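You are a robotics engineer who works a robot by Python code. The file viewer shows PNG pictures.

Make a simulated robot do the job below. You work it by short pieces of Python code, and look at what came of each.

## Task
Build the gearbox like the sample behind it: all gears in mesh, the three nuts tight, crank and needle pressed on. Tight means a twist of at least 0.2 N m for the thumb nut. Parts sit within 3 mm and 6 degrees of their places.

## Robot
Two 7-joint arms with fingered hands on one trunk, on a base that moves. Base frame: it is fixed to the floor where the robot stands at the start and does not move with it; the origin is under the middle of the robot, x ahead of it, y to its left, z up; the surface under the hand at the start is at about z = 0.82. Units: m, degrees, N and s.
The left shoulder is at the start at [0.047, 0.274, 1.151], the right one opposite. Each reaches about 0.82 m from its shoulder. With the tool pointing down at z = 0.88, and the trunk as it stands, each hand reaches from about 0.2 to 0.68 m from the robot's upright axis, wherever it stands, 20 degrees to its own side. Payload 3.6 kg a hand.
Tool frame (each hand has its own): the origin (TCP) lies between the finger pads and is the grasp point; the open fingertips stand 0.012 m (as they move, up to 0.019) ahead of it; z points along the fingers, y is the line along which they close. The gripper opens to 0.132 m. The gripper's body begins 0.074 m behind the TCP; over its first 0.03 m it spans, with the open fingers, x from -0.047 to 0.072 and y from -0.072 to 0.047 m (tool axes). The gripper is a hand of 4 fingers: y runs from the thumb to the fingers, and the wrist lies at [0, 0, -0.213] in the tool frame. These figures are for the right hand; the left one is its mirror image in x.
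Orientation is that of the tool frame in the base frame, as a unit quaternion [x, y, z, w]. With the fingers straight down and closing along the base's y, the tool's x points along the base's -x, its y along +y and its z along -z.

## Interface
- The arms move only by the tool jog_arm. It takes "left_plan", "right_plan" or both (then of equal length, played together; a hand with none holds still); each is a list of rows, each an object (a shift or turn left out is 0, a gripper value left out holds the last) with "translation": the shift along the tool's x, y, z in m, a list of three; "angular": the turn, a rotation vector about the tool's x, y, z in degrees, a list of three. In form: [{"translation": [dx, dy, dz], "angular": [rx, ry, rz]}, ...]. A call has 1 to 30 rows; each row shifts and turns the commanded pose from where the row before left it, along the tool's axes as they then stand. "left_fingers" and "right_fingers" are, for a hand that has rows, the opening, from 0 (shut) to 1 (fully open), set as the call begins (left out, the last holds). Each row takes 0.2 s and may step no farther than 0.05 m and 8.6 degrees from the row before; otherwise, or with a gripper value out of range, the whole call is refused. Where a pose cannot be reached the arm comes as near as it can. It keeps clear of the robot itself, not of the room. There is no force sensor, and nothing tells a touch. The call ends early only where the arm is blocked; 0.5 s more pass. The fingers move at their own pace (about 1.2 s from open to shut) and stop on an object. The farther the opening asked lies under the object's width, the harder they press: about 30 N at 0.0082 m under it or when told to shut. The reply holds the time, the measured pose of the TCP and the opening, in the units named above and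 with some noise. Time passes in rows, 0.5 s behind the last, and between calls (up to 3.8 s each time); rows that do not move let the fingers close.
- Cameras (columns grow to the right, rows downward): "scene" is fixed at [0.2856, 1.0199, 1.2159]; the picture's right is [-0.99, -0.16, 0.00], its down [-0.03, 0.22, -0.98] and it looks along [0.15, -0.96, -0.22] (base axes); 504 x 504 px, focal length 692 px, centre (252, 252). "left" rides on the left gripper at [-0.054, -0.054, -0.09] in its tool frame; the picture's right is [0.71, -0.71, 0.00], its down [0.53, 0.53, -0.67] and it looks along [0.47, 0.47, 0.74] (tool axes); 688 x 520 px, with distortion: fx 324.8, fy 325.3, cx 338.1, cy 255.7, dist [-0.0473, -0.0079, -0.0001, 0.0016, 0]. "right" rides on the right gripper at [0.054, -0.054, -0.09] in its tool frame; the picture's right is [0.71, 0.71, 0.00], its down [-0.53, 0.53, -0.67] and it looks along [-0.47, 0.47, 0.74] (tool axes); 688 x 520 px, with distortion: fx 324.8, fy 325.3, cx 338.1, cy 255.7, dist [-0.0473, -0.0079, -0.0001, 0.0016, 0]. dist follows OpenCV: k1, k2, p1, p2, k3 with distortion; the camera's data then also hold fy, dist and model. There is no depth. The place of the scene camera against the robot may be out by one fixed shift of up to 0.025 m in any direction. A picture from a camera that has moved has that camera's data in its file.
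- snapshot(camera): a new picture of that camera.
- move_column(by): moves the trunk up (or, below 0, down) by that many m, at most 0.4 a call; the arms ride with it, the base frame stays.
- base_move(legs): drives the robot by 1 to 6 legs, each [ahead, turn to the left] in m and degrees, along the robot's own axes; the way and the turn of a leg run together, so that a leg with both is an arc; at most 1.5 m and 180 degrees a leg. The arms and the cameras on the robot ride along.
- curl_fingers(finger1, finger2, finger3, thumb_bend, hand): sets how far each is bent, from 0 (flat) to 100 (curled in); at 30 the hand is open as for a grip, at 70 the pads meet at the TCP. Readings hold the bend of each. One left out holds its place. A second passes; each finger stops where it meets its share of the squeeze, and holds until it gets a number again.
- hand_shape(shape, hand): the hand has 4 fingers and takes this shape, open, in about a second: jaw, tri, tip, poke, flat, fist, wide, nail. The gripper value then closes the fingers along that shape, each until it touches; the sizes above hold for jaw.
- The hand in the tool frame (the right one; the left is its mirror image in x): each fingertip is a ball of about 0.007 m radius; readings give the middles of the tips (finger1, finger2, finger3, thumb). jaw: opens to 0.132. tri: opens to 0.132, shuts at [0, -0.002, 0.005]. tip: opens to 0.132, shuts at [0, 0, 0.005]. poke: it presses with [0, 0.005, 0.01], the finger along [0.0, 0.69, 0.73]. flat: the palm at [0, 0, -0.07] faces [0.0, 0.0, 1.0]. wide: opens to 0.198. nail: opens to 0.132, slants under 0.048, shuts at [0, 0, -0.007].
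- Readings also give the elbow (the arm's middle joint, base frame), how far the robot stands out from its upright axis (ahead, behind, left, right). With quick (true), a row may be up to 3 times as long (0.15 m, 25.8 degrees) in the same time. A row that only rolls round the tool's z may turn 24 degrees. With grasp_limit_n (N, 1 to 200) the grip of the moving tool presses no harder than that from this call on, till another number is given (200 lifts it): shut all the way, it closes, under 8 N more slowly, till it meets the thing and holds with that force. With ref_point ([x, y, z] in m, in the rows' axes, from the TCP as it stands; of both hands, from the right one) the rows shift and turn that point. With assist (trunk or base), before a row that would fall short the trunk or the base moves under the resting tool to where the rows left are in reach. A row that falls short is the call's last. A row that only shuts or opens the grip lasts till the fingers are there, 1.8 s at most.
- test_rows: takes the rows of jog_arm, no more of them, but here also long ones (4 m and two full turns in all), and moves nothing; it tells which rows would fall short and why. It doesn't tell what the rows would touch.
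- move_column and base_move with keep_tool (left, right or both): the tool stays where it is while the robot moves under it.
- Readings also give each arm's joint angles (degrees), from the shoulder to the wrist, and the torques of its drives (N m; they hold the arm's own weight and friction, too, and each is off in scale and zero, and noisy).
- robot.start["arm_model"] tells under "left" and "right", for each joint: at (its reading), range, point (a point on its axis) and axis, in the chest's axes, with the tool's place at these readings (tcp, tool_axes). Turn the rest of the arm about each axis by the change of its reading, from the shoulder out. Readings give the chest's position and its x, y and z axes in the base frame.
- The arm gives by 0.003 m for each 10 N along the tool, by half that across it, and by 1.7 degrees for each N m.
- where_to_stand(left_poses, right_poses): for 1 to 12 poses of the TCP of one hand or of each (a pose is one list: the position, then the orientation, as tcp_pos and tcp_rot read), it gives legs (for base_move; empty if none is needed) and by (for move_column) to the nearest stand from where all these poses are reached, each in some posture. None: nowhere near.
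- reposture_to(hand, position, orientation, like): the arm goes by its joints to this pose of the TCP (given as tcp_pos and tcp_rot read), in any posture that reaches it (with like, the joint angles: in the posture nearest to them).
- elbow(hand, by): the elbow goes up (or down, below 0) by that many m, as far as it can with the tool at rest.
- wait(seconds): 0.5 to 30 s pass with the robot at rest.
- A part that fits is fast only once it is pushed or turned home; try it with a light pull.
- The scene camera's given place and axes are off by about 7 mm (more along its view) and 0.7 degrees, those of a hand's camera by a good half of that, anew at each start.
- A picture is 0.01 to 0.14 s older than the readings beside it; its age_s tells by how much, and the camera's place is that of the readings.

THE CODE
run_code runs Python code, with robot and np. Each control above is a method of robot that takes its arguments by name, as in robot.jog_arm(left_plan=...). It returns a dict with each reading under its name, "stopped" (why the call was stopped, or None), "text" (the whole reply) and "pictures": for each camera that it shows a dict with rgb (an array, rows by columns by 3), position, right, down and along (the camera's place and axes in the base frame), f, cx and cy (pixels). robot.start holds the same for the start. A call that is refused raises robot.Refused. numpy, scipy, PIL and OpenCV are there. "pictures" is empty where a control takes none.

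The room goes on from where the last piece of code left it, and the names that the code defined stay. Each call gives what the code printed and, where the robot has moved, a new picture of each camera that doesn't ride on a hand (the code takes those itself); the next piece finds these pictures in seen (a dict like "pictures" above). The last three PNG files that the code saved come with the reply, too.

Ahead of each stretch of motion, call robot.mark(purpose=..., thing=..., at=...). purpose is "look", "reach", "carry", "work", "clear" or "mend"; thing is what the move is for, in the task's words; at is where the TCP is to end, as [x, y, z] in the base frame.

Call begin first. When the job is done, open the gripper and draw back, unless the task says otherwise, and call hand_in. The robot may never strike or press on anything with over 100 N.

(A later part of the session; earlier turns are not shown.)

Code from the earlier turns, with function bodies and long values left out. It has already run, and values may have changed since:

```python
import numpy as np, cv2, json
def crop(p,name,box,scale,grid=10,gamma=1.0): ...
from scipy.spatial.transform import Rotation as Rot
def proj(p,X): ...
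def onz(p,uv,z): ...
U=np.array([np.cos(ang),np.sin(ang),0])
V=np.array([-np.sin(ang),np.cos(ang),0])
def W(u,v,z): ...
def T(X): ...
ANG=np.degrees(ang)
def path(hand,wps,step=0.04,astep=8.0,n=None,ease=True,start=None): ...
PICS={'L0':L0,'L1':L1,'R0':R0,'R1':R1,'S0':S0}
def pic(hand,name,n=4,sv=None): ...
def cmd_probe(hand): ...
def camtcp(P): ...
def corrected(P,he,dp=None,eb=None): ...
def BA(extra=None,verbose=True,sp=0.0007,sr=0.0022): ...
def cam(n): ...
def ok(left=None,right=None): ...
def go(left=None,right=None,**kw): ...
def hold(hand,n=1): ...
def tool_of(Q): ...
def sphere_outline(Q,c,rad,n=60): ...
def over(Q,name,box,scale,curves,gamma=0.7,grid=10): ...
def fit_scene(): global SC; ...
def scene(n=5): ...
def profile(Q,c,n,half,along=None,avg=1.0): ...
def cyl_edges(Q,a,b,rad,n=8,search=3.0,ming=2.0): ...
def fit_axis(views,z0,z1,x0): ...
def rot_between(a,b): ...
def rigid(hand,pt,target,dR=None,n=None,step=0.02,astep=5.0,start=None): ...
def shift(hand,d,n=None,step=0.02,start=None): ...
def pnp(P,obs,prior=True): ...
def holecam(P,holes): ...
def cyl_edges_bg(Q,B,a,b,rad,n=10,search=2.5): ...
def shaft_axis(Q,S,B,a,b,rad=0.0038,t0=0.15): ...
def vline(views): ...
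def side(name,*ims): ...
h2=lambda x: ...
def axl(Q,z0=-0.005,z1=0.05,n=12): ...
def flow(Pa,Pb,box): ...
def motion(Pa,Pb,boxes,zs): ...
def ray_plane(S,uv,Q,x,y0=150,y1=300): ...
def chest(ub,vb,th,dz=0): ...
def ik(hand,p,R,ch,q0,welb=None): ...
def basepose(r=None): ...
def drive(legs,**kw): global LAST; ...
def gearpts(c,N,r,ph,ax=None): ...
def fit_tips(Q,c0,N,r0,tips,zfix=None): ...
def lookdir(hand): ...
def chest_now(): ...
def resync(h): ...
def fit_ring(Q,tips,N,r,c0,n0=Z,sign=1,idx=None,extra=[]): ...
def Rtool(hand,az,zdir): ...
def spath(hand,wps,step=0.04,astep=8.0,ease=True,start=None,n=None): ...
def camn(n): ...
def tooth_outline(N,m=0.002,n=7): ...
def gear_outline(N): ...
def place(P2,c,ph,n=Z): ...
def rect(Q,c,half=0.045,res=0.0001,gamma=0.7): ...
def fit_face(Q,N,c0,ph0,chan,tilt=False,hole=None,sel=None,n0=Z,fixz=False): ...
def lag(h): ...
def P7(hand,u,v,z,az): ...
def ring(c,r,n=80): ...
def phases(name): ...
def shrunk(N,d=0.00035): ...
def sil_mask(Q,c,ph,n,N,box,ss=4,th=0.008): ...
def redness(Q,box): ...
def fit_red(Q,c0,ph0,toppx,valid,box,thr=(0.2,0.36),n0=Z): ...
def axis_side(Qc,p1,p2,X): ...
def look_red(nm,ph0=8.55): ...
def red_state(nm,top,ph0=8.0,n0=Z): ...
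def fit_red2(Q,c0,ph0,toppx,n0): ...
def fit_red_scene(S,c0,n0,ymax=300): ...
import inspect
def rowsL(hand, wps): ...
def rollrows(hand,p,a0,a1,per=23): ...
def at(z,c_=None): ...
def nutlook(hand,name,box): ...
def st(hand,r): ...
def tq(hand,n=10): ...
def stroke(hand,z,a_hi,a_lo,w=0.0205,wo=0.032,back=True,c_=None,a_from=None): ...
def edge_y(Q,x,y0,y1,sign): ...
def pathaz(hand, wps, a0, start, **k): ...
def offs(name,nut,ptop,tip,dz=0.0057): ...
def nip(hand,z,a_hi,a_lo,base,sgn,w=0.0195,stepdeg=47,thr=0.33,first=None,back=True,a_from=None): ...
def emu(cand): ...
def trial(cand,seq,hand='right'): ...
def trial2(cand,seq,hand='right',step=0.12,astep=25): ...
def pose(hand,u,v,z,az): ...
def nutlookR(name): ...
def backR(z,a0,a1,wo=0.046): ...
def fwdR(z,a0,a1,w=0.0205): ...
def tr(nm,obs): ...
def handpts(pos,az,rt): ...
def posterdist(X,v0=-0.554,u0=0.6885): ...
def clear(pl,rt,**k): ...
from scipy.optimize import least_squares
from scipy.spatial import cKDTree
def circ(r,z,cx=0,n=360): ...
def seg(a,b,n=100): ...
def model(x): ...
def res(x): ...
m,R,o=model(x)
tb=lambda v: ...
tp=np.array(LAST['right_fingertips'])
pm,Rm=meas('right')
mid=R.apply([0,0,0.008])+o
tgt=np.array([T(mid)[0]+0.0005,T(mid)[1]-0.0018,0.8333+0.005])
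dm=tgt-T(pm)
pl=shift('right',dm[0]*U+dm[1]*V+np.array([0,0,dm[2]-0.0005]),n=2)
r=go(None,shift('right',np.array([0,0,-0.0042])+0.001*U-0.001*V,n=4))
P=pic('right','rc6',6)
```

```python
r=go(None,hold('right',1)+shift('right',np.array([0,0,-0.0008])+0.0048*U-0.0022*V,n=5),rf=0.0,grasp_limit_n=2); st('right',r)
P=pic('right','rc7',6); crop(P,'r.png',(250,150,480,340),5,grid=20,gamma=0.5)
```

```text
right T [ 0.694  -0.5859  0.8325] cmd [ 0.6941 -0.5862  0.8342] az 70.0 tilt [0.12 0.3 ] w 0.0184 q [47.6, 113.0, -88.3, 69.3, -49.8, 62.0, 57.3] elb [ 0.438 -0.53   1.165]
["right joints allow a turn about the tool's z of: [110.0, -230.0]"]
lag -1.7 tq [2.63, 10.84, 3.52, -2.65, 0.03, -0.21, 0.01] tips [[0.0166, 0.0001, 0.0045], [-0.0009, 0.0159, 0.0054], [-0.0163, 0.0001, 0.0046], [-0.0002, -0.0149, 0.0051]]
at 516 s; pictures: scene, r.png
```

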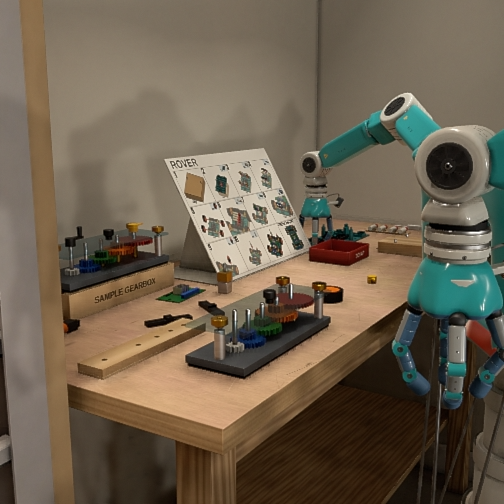

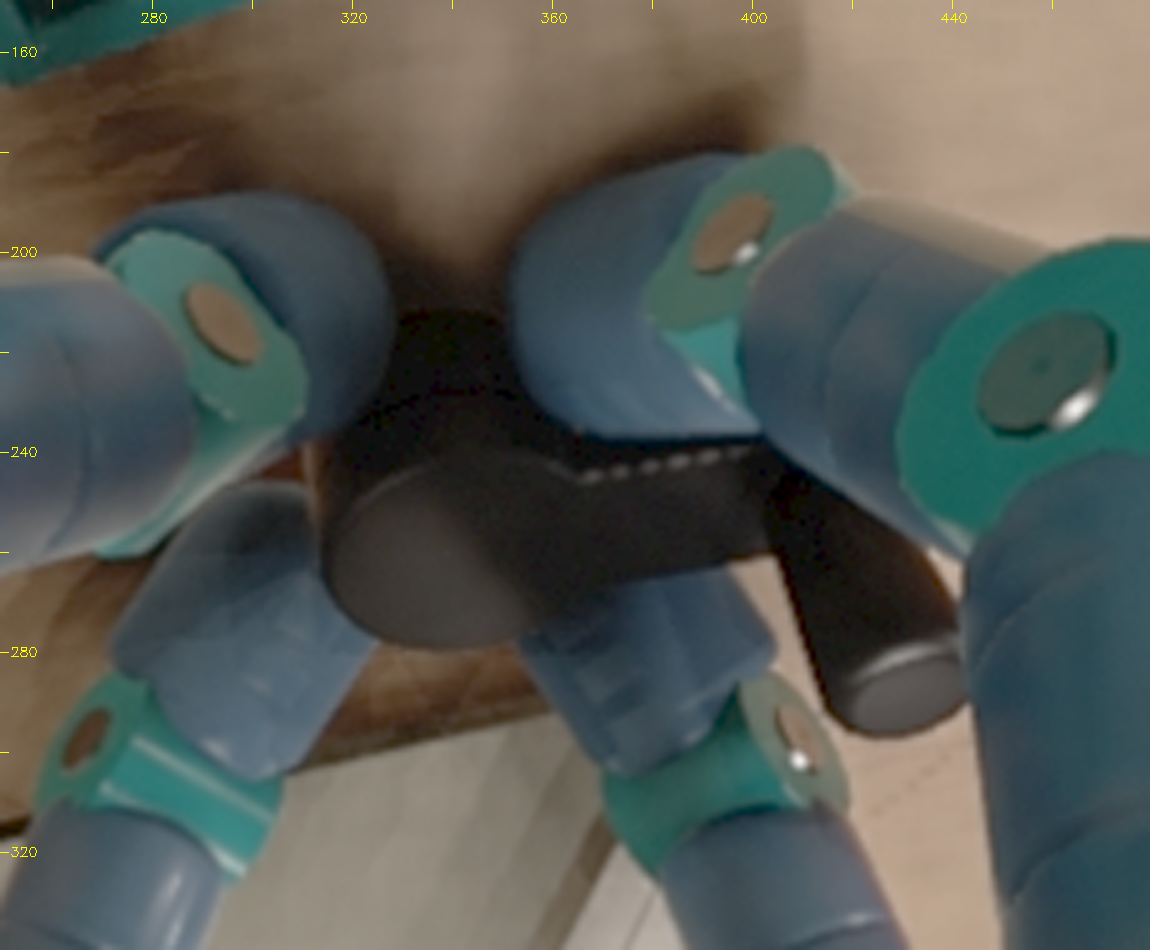

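```python
P=pic('right','rc7',10); Q=camn('rc7'); crop(Q,'a.png',(300,195,460,310),7,gamma=0.45)
```

```text
at 516 s; pictures: a.png
```

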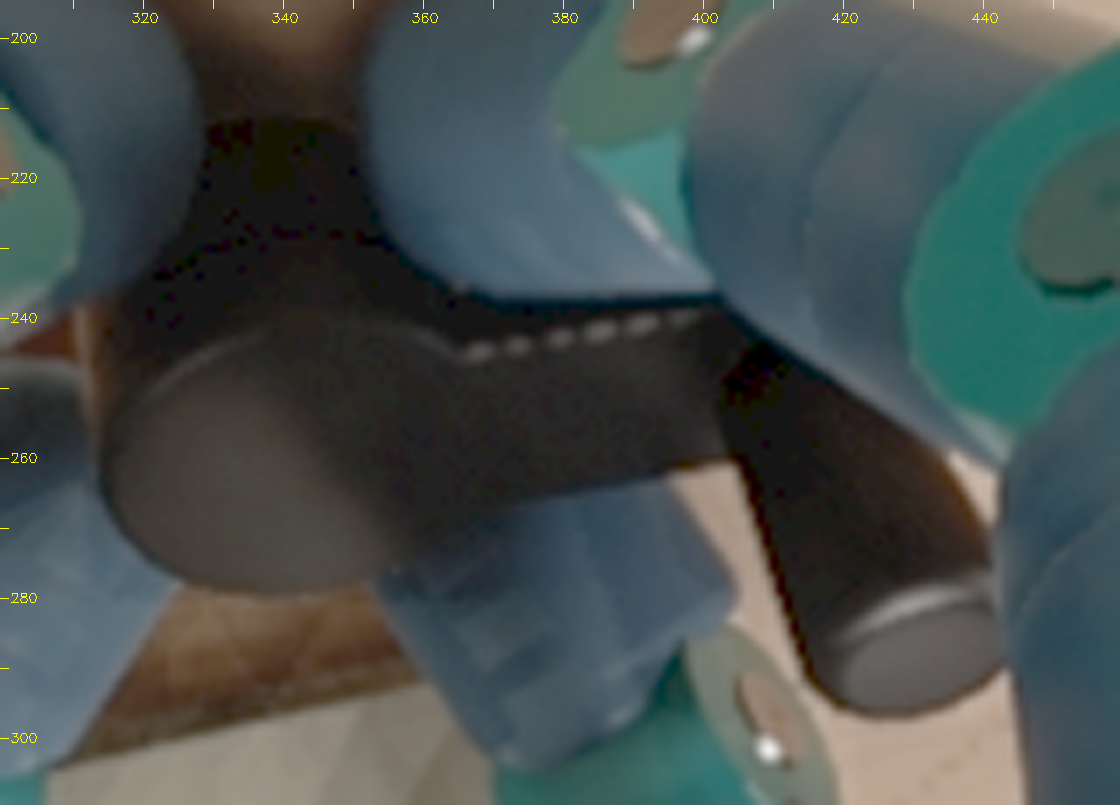

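```python
def fitcrank(Q,obs_,x0,L=0.0252,H=0.0345):
    def mdl(x):
        R=Rot.from_rotvec(x[3:6])*Rot.from_euler('z',ANG+x0[3],degrees=True); o=W(*x[:3]); f=lambda P_: R.apply(P_)+o
        return {'top':f(circ(0.0094,0.016)),'bot':f(circ(0.0094,0)),'htop':f(circ(0.0046,x[7],x[6])),
            'e1':f(seg([0.008,0.005,0.0157],[0.034,0.005,0.0157])),'e2':f(seg([0.008,-0.005,0.0157],[0.034,-0.005,0.0157]))},R,o
    def rs(x):
        m,R,o=mdl(x); out=[]
        for k,v in obs_.items(): out+=list(cKDTree(proj(Q,m[k])).query(np.array(v))[0])
        out+=[(x[6]-L)*1000,(x[7]-H)*1000]; return np.array(out)
    s=least_squares(rs,np.r_[x0[:3],0.01,0.01,0.01,L,H],x_scale=[1e-3]*3+[0.05]*3+[1e-3]*2,diff_step=1e-3)
    m,R,o=mdl(s.x); zc=tb(R.apply([0,0,1])); xc=tb(R.apply([1,0,0]))
    print('cost %.1f'%s.cost,'bottom',T(o),'tilt %.1f dir %.0f arm %.1f'%(np.degrees(np.arccos(zc[2])),np.degrees(np.arctan2(zc[1],zc[0])),np.degrees(np.arctan2(xc[1],xc[0]))),s.x[6:])
    return m,R,o
o7={'top':[(313.6,261),(316,270),(325,277.3),(338,279.6),(352,277.5),(317,252),(323,246.3),(332,241.5),(345,239),(358,241.5),(363,244.5)],
    'bot':[(331,212.3),(339,211),(348,212.5),(310.5,236)],
    'htop':[(416,290),(420,295),(427,297),(436,294.5),(442,289),(419,283.5),(427,279),(437,277)],
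    'e1':[(368,244),(380,242),(396,239.3)],'e2':[(378,266),(390,263.3),(403,260.7)]}
m,R,o=fitcrank(Q,o7,[0.694,-0.586,0.822,170]); over(Q,'a.png',(300,195,460,310),7,list(m.values()),gamma=0.45)
```

```text
cost 6.8 bottom [ 0.6955 -0.5872  0.8277] tilt 6.6 dir 150 arm 167.6 [0.0249 0.0335]
at 516 s; pictures: a.png
```

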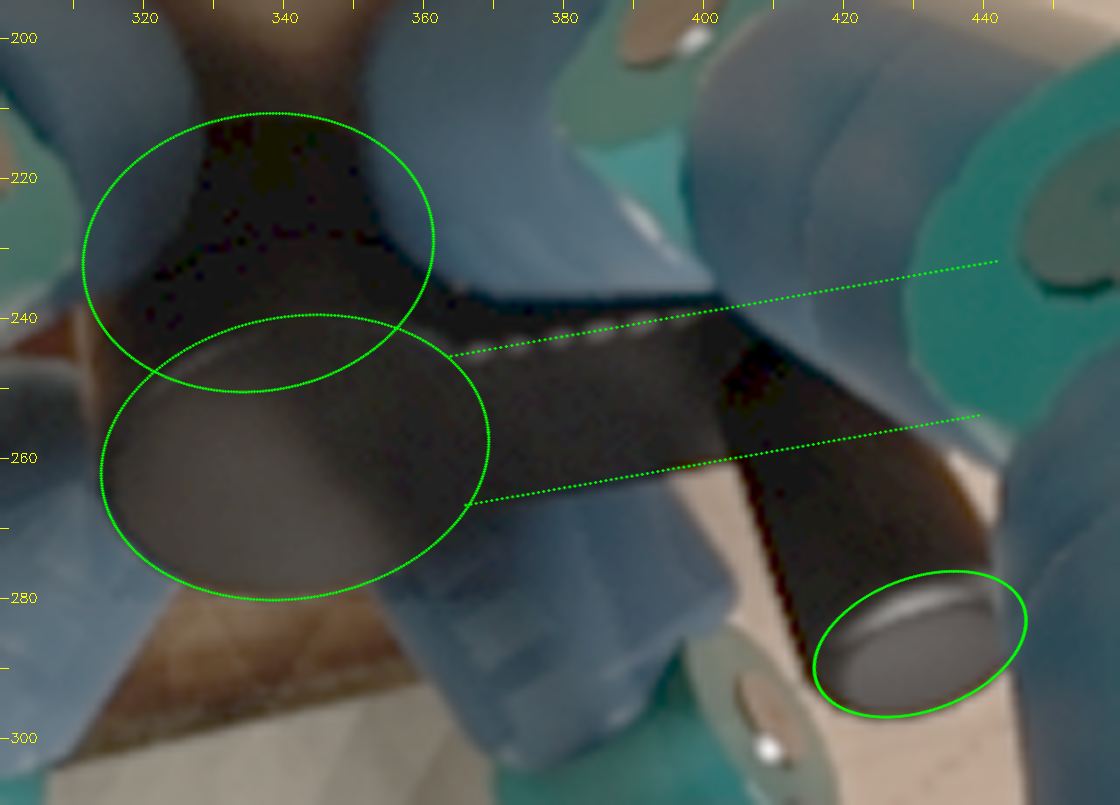

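```python
r=go(None,shift('right',np.array([0,0,-0.0004])+0.0019*U-0.0008*V,n=2)); st('right',r)
P=pic('right','rc8',10); Q=camn('rc8'); crop(Q,'a.png',(300,195,460,310),7,gamma=0.45)
```

```text
right T [ 0.6946 -0.5867  0.8319] cmd [ 0.696  -0.587   0.8338] az 69.9 tilt [0.12 0.3 ] w 0.0185 q [47.6, 112.6, -88.2, 68.7, -49.7, 62.2, 57.0] elb [ 0.44  -0.531  1.164]
["right joints allow a turn about the tool's z of: [110.0, -230.0]"]
lag -1.9 tq [2.74, 10.37, 3.43, -3.38, 0.04, -0.07, -0.07] tips [[0.0166, 0.0001, 0.0045], [-0.0009, 0.0159, 0.0054], [-0.0163, 0.0001, 0.0046], [-0.0002, -0.0149, 0.0051]]
at 517 s; pictures: scene, a.png
```

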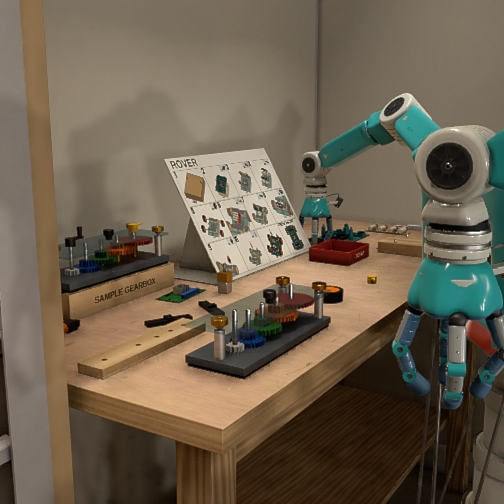

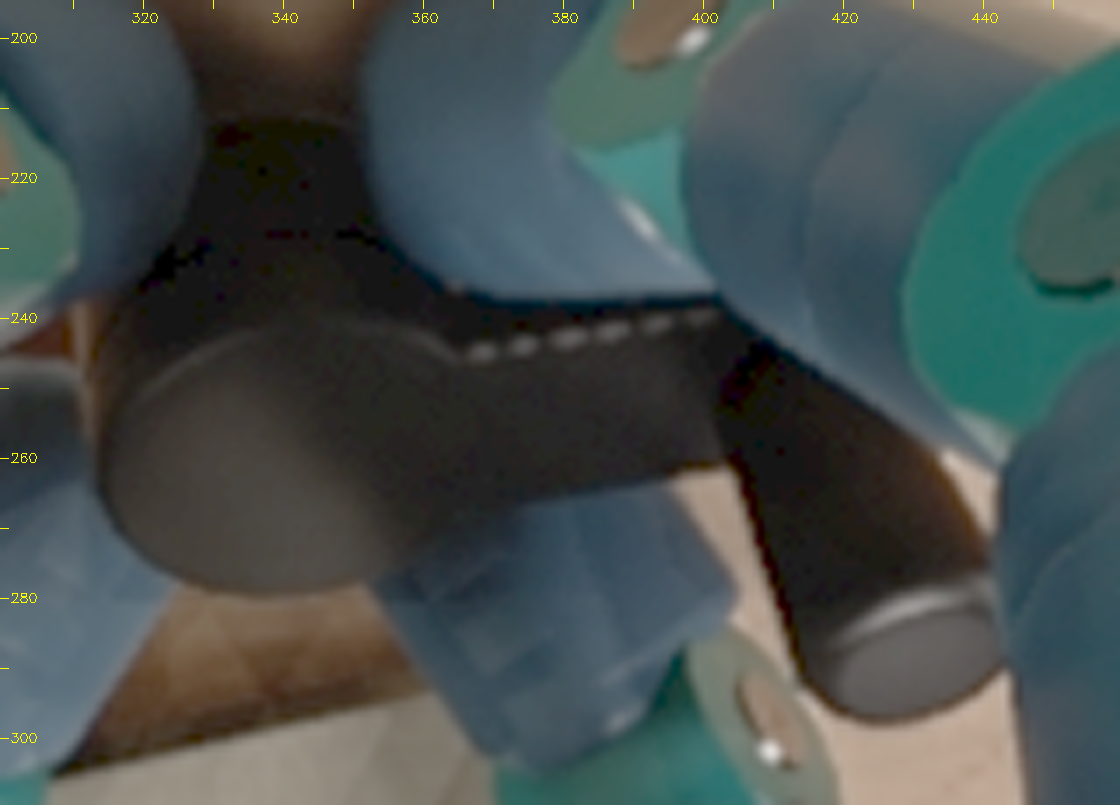

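```python
r=go(None,shift('right',np.array([0,0,0.0003])-0.001*U,n=1)*4,rf=0.0125/0.132,grasp_limit_n=200); st('right',r)
P=pic('right','rc9',10); Q=camn('rc9'); crop(Q,'a.png',(300,195,460,310),7,gamma=0.45)
```

```text
right T [ 0.6966 -0.5867  0.8315] cmd [ 0.695  -0.587   0.8341] az 70.0 tilt [0.12 0.3 ] w 0.0194 q [47.5, 112.7, -88.3, 68.9, -49.6, 62.0, 57.0] elb [ 0.436 -0.531  1.163]
["right joints allow a turn about the tool's z of: [110.0, -230.0]"]
lag -2.6 tq [3.19, 12.12, 3.63, -2.72, 0.04, 0.06, 0.06] tips [[0.0117, -0.0006, 0.0036], [0.0001, 0.0131, 0.0046], [-0.0141, -0.0013, 0.0036], [0.0005, -0.0122, 0.0037]]
at 518 s; pictures: scene, a.png
```

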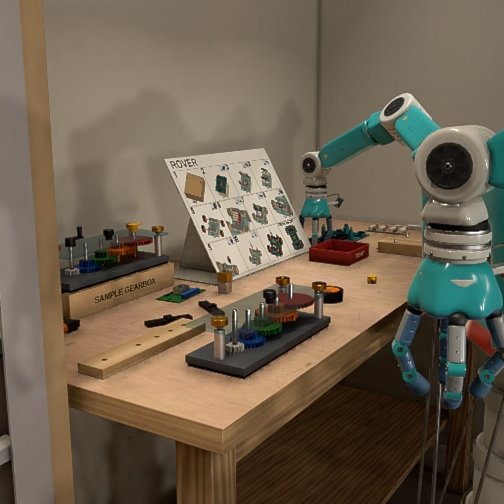

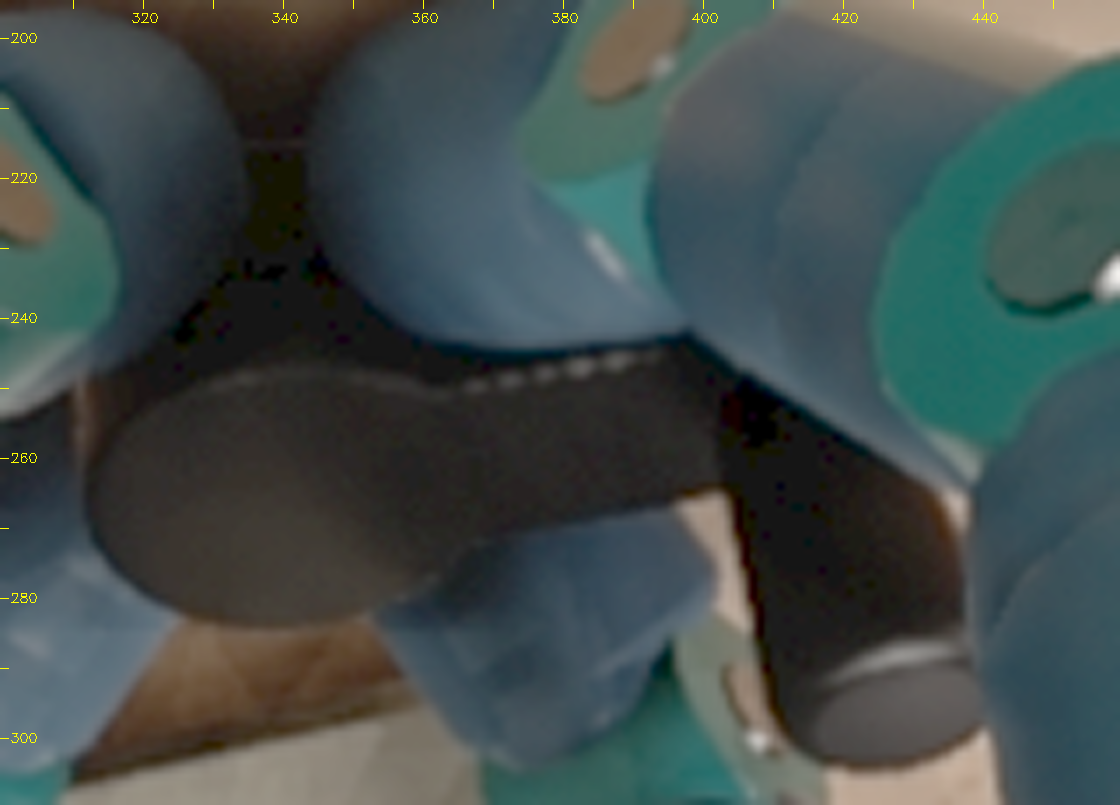

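```python
o9={'top':[(311.5,266),(314,274.5),(323,281.5),(337,284.2),(351,282),(362,276),(315,256.5),(323,250.5),(333,247.5),(345,246.6),(357,249.3)],
    'bot':[(335,215.3),(342,215)],
    'htop':[(412,298),(416,303),(424,304.6),(433,303),(439.5,298),(416,291.5),(425,287.5),(435,286)],
    'e1':[(368,249.5),(380,247.3),(392,245.2)],'e2':[(370,271.8),(385,268.5),(402,264.8)]}
m,R,o=fitcrank(Q,o9,[0.696,-0.586,0.826,168],L=0.025,H=0.0337); over(Q,'a.png',(300,195,460,310),7,list(m.values()),gamma=0.45)
```

```text
cost 13.4 bottom [ 0.6952 -0.5859  0.8256] tilt 3.5 dir 66 arm 174.0 [0.0262 0.0336]
at 518 s; pictures: a.png
```

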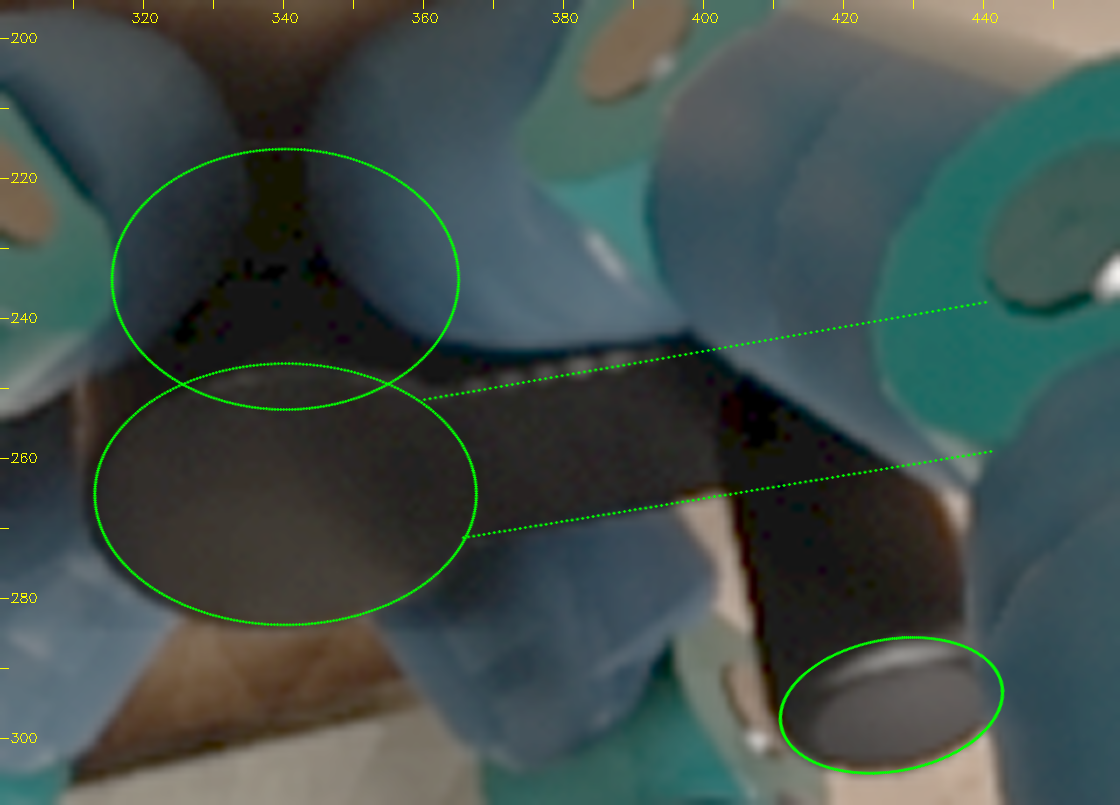

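```python
h=W(0.4275,0.2207,0.936)
pl=path('right',[(W(0.694,-0.588,0.855),70),(W(0.688,-0.593,0.892),70),(W(0.66,-0.59,0.935),76),(W(0.615,-0.48,0.96),92),(W(0.57,-0.2,0.965),128),(W(0.465,0.14,0.96),172),(h,180)],step=0.047,astep=8.3)
pl=shift('right',np.array([0,0,0.008])-0.0005*V,n=1)+pl
print(len(pl),clear(pl,14,v0=-0.550)[:9])
robot.mark(purpose='carry',thing='crank',at=list(map(float,W(0.4275,0.2207,0.905))))
r=go(None,pl); st('right',r)
P=pic('right','rc10',8); Q=camn('rc10'); crop(Q,'a.png',(270,150,470,320),6,gamma=0.55)
bC=(205,275,265,335)
S=scene(16); crop(S,'s.png',bC,17,gamma=0.7)
```

```text
23 [11, 12, 22, 48, 68, 89, 103, 112, 116]
right T [0.4348 0.2225 0.936 ] cmd [0.4275 0.2207 0.936 ] az 179.1 tilt [0.22 0.54] w 0.0193 q [99.5, 15.9, -67.2, 67.1, -87.9, 96.5, 61.8] elb [ 0.488 -0.062  1.115]
["right joints allow a turn about the tool's z of: [110.0, -230.0]"]
lag 0.0 tq [14.69, 4.18, 5.65, 0.19, 0.13, 0.03, -0.01] tips [[0.0119, 0.0, 0.0038], [0.0001, 0.0131, 0.0046], [-0.0124, 0.0, 0.0042], [0.0005, -0.0122, 0.0037]]
at 523 s; pictures: scene, a.png, s.png
```

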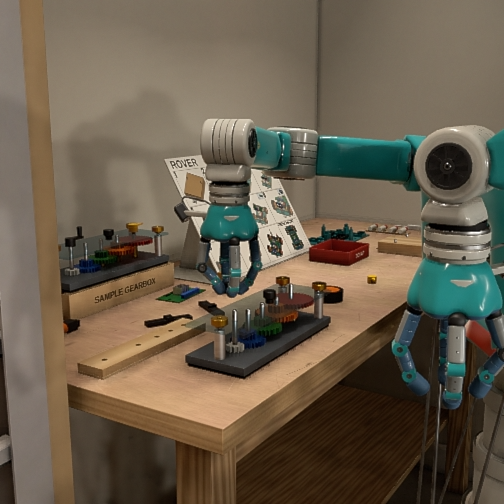

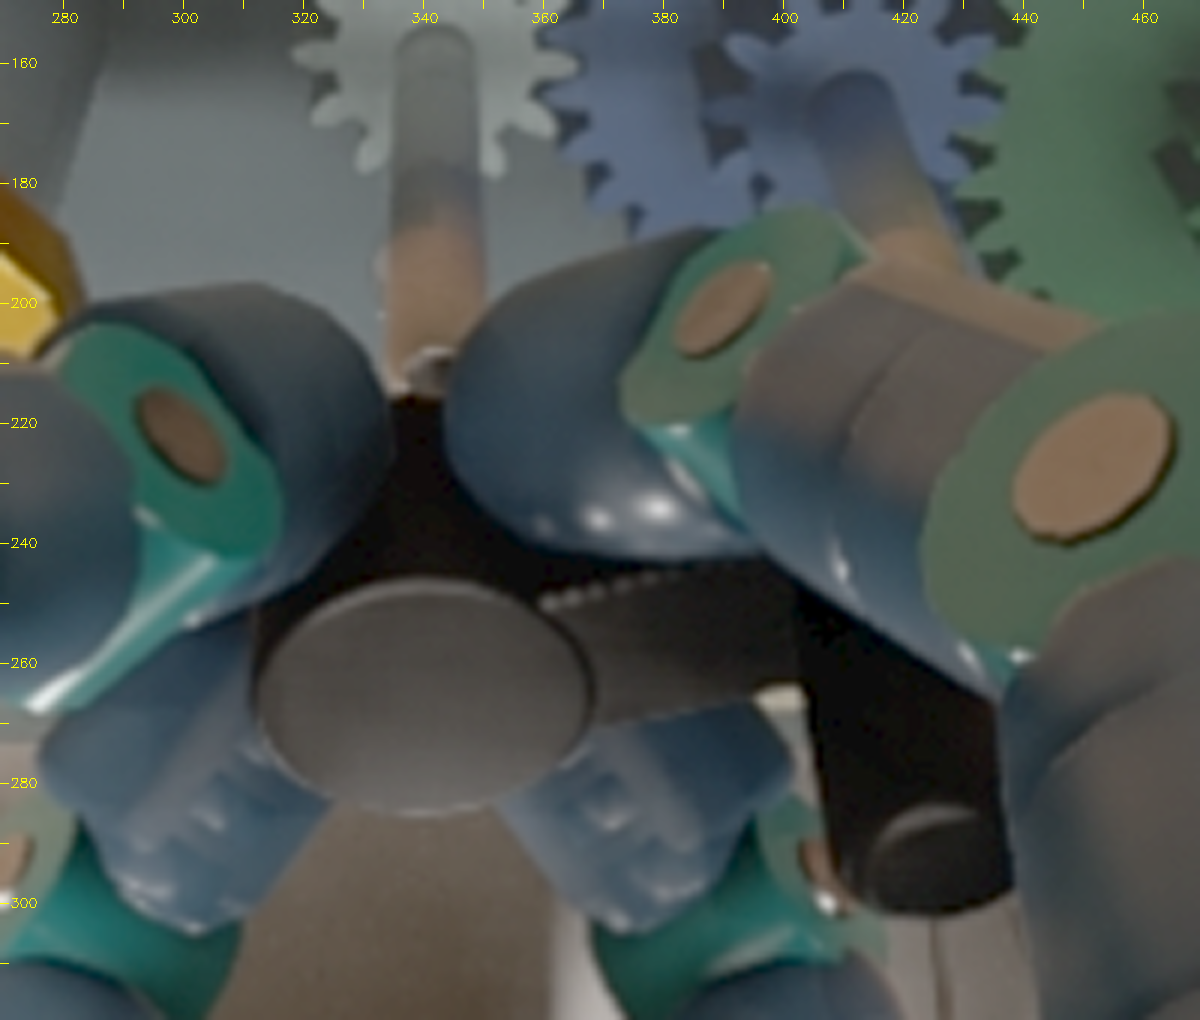

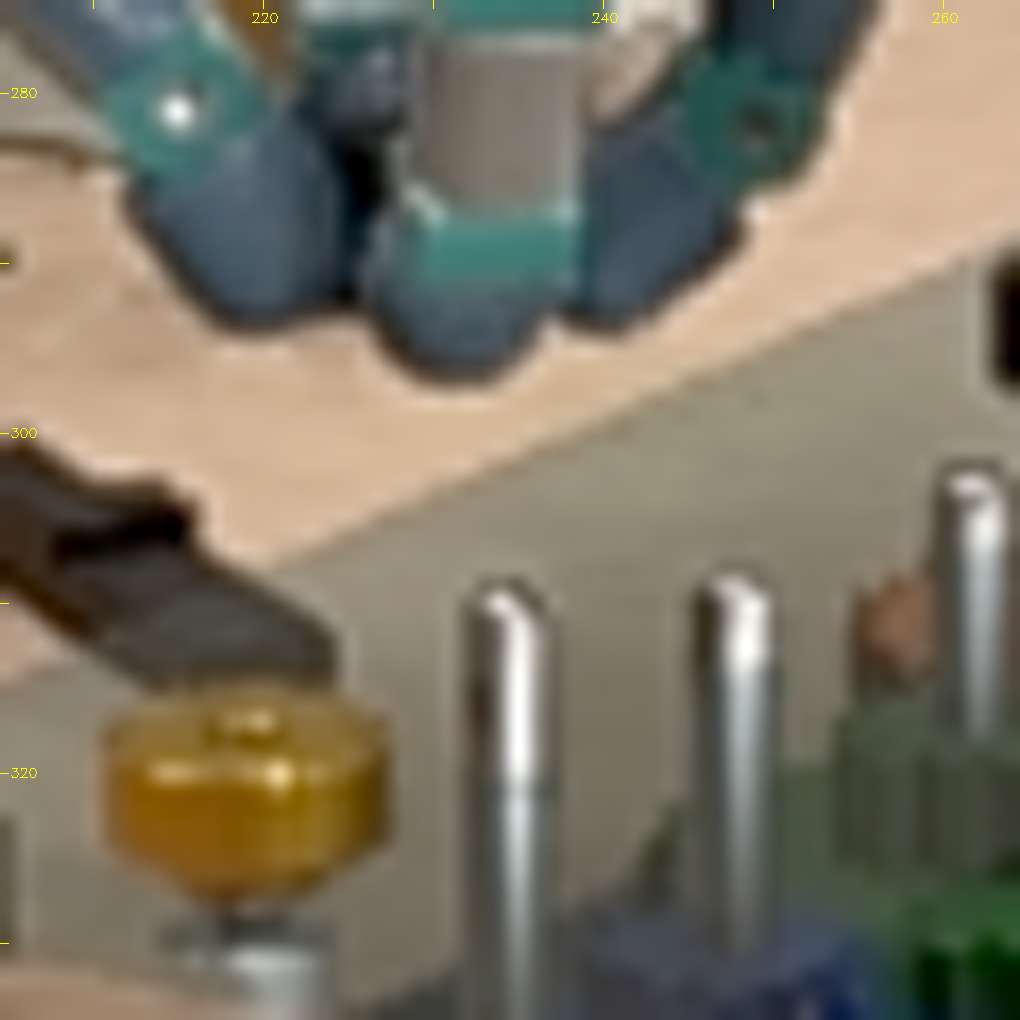

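```python
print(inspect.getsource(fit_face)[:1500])
P=pic('right','rc11',16); Q=camn('rc11')
# TCP from the picture's camera pose
def tcp_from(name):
    P=PICS[name]; Rc=np.c_[P['right'],P['down'],P['along']]
    sx=1 if P['hand']=='right' else -1
    Rt=np.c_[[0.7071,sx*0.7071,0],[-sx*0.53,0.53,-0.67],[-sx*0.47,0.47,0.74]]
    Rtool_=Rot.from_matrix(Rc@np.linalg.inv(Rt)); return np.array(P['position'])-Rtool_.apply([sx*0.054,-0.054,-0.09]),Rtool_
for k in ('rc9','rc10','rc11'): print(k,T(tcp_from(k)[0]))
crop(Q,'a.png',(300,235,380,295),14,gamma=0.55)
crop(Q,'b.png',(315,145,370,225),12,gamma=0.8)
```

```text
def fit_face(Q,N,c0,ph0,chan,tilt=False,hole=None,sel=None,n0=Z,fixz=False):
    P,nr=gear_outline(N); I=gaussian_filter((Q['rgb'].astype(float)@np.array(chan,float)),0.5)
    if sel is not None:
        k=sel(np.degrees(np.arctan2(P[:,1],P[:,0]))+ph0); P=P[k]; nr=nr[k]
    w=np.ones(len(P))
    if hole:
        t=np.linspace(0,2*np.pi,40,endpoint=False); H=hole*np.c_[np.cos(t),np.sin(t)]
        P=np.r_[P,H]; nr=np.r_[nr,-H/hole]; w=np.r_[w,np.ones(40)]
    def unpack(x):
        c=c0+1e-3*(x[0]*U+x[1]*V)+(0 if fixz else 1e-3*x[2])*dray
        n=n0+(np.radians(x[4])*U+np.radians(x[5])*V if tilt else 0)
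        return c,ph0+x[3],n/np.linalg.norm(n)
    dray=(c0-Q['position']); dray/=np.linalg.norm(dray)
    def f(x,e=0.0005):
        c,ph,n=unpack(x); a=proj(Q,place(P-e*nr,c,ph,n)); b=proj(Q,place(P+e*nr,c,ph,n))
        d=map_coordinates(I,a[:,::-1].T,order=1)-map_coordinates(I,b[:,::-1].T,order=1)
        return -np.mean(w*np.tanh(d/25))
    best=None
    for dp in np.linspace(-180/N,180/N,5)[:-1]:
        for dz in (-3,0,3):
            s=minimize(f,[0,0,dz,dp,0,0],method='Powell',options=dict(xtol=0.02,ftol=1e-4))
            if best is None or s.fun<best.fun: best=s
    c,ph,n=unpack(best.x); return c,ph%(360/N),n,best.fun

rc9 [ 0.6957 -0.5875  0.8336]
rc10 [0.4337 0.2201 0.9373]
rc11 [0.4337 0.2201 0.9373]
at 523 s; pictures: a.png, b.png
```

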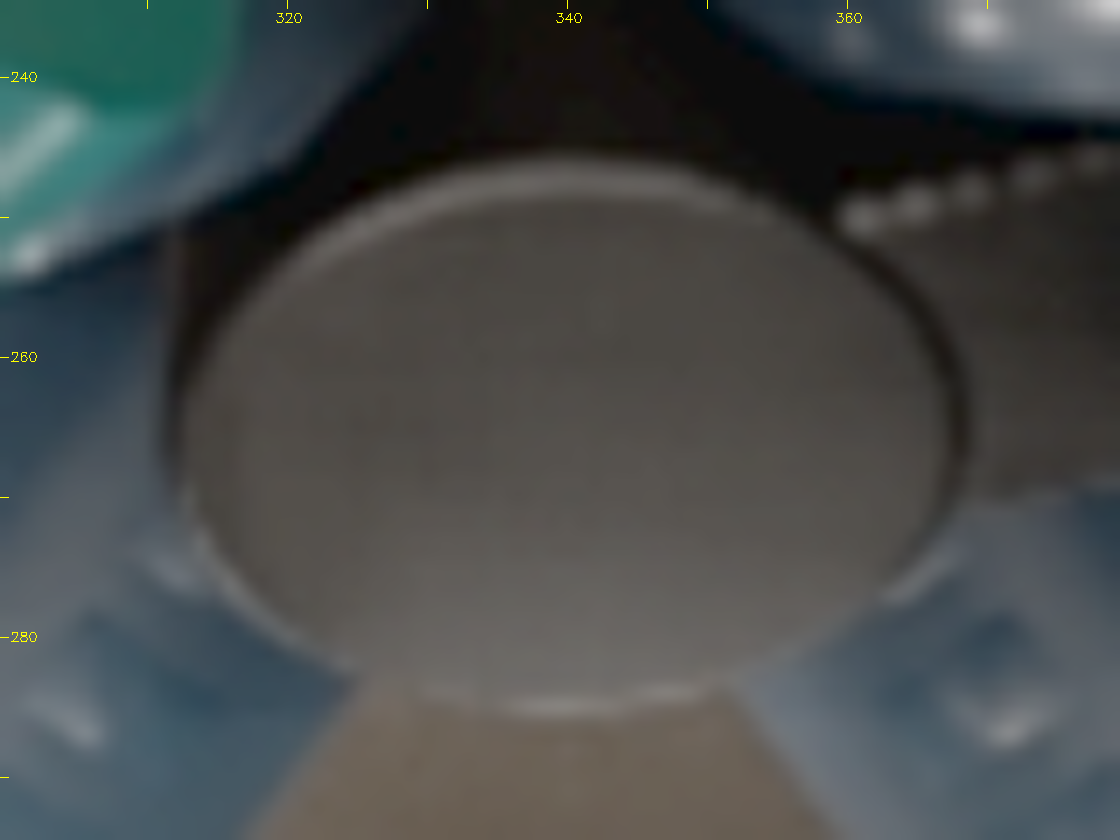

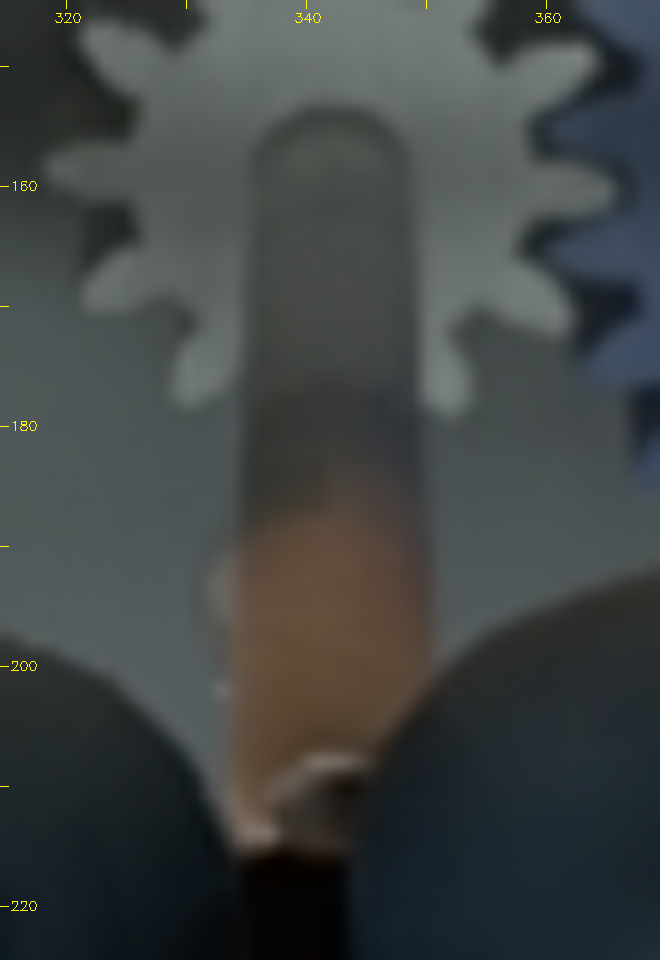

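```python
pts=np.array([(311.2,265),(313,257),(318,251.3),(325,247.6),(332,246),(340,245.5),(348,246.2),(355,248.7),(361.5,252.5),(366,257.5),(368.7,264.5),(367,273),(363,277.5),(352,283.8),(346,285.2),(340,285.7),(333,285.3),(324,282.7),(317,278),(313,272.3)])
def rs(x,rad):
    R_=Rot.from_rotvec(x[3]*U+x[4]*V); P_=R_.apply(circ(rad,0,n=720))+W(*x[:3]); return cKDTree(proj(Q,P_)).query(pts)[0]
for rad in (0.0094,0.010):
    s=least_squares(rs,[0.434,0.221,0.946,0.02,0.02],args=(rad,),x_scale=[1e-3]*3+[.05]*2,diff_step=1e-3)
    n_=Rot.from_rotvec(s.x[3]*U+s.x[4]*V).apply([0,0,1]); top=W(*s.x[:3]); print(rad,round(s.cost,2),s.x[:3],'lean u,v deg',np.degrees(tb(n_)[:2]).round(1))
    for hh in (0.016,0.017,0.018):
        b=top-hh*n_; print('  bottom',T(b),'near edge px',proj(Q,np.array([b+rad*U]))[0].round(1))
print('shaft',T(onz(Q,(342,193.7),0.8905)),T(onz(Q,(342,211.8),0.9067)),T(onz(Q,(342,159.3),0.8535)))
print('width',np.linalg.norm(onz(Q,(333.7,200),0.896)-onz(Q,(350.7,200),0.896)))
```

```text
0.0094 7.46 [0.4315 0.2192 0.9457] lean u,v deg [ 1.9 -0.1]
  bottom [0.431  0.2193 0.9297] near edge px [339.8 218.7]
  bottom [0.4309 0.2193 0.9287] near edge px [339.8 217.2]
  bottom [0.4309 0.2193 0.9277] near edge px [339.8 215.8]
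0.01 0.91 [0.4318 0.2192 0.946 ] lean u,v deg [-3.3  1.4]
  bottom [0.4327 0.2188 0.9301] near edge px [341.  213.9]
  bottom [0.4327 0.2188 0.9291] near edge px [341.1 212.2]
  bottom [0.4328 0.2188 0.9281] near edge px [341.2 210.5]
shaft [0.4278 0.2184 0.8905] [0.4281 0.2184 0.9067] [0.4284 0.2185 0.8535]
width 0.00795400499151516
at 523 s; pictures: none, as the robot has not moved
```

```python
tl=np.radians(2.7)*V+np.radians(1.2)*U
c=np.array([0.4238,0.2202])
pl=path('right',[(at(0.9165),180,tl)],n=4)
r=go(None,pl); st('right',r)
P=pic('right','rc12',8); Q=camn('rc12'); crop(Q,'a.png',(290,150,400,300),7,gamma=0.6)
S=scene(16); crop(S,'s.png',bC,17,gamma=0.7)
```

```text
right T [0.4295 0.2223 0.9164] cmd [0.4238 0.2202 0.9165] az 178.2 tilt [-2.63  1.46] w 0.0193 q [96.7, 16.1, -67.1, 68.2, -87.9, 94.0, 61.8] elb [ 0.493 -0.068  1.101]
["right joints allow a turn about the tool's z of: [110.0, -230.0]"]
lag -0.1 tq [14.57, 5.02, 5.32, 0.35, 0.07, -0.02, 0.01] tips [[0.0119, 0.0, 0.0038], [0.0001, 0.0131, 0.0046], [-0.0124, 0.0, 0.0042], [0.0005, -0.0122, 0.0037]]
at 524 s; pictures: scene, a.png, s.png
```

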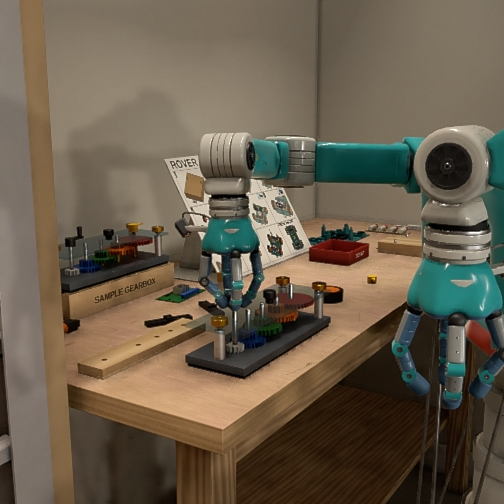

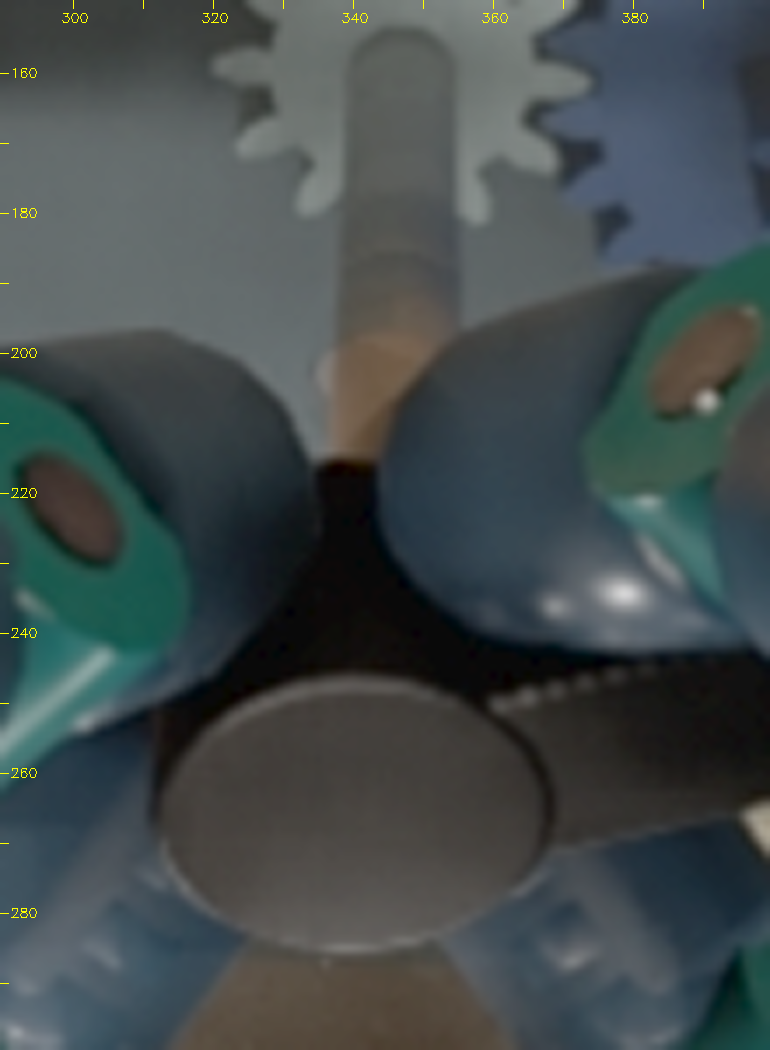

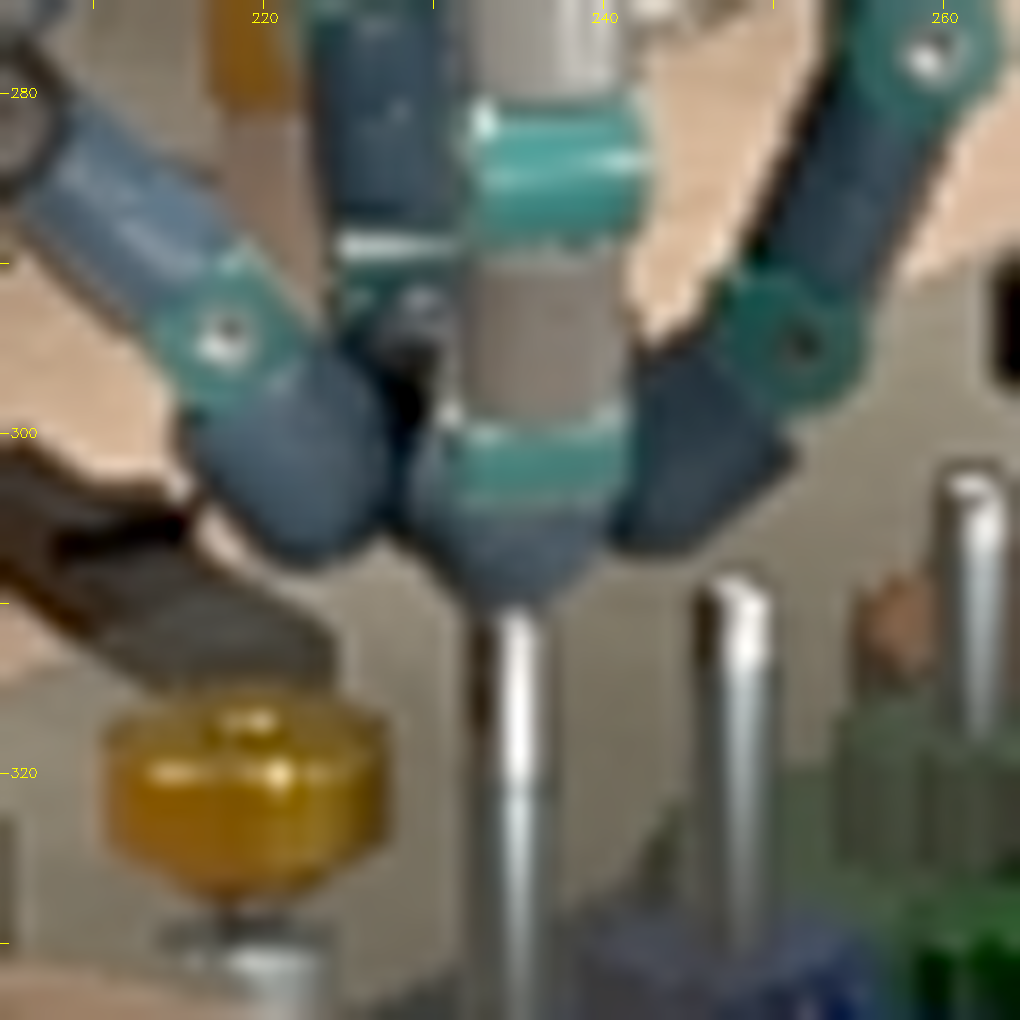

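```python
Q0=camn('rc11'); 
def tocam(Q,X): return np.c_[Q['right'],Q['down'],Q['along']].T@(X-np.array(Q['position']))
def fromcam(Q,x): return np.c_[Q['right'],Q['down'],Q['along']]@x+np.array(Q['position'])
hb_c=tocam(Q0,top-0.0153*n_); ht_c=tocam(Q0,top)
b=fromcam(Q,hb_c); t_=fromcam(Q,ht_c); print('hub bottom',T(b),'lean',np.degrees(tb(t_-b)[:2]/0.0153).round(1), proj(Q,np.array([b,t_])))
print('shaft',T(onz(Q,(345.9,204.5),0.8905)),T(onz(Q,(346.8,160.2),0.8535)))
crop(Q,'a.png',(320,145,375,225),12,gamma=0.8)
```

```text
hub bottom [0.4278 0.2196 0.9104] lean [-0.5  0.4] [[340.963  237.2659]
 [339.7524 266.7279]]
shaft [0.4288 0.2179 0.8905] [0.4297 0.2178 0.8535]
at 524 s; pictures: a.png
```

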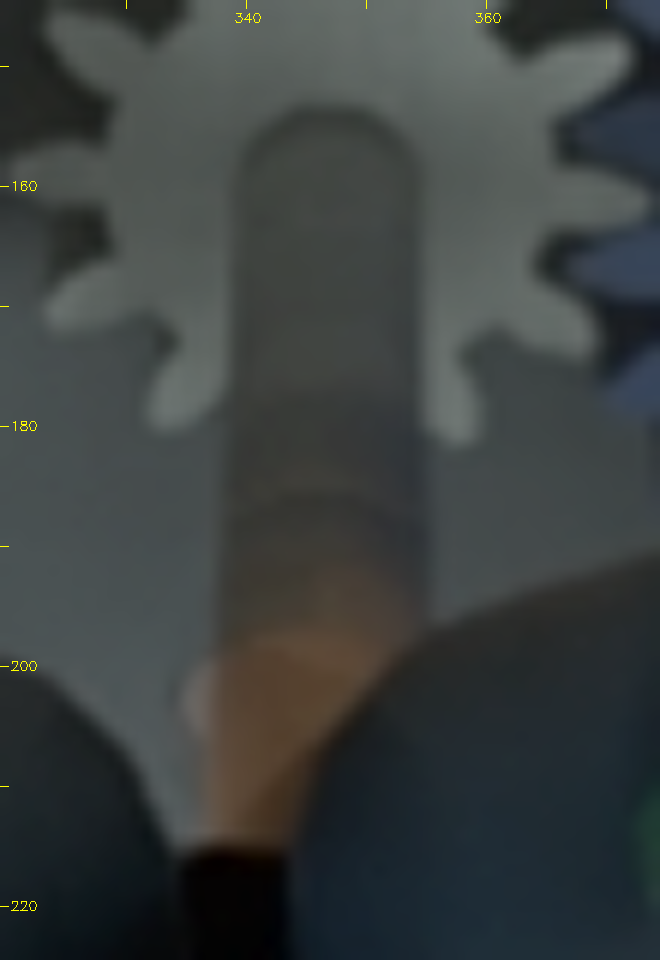

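```python
c=np.array([0.4249,0.2185])
pl=path('right',[(at(0.9150),180,tl)],n=2)
pl+=path('right',[(at(0.9095),180,tl)],n=3,start=pl[-1])
r=go(None,pl); st('right',r)
P=pic('right','rc13',8); Q=camn('rc13'); crop(Q,'a.png',(290,150,450,310),6,gamma=0.6)
S=scene(16); crop(S,'s.png',bC,17,gamma=0.7)
```

```text
right T [0.4298 0.2207 0.9096] cmd [0.4249 0.2185 0.9095] az 178.2 tilt [-2.74  1.48] w 0.0191 q [95.9, 16.4, -67.5, 69.2, -88.2, 93.4, 62.1] elb [ 0.493 -0.068  1.096]
["right joints allow a turn about the tool's z of: [110.0, -230.0]"]
lag 0.1 tq [13.21, 4.86, 4.68, 0.21, -0.3, 0.11, 0.04] tips [[0.0129, -0.0002, 0.0036], [-0.0003, 0.0129, 0.0034], [-0.0124, 0.0, 0.0042], [0.0005, -0.0122, 0.0037]]
at 526 s; pictures: scene, a.png, s.png
```

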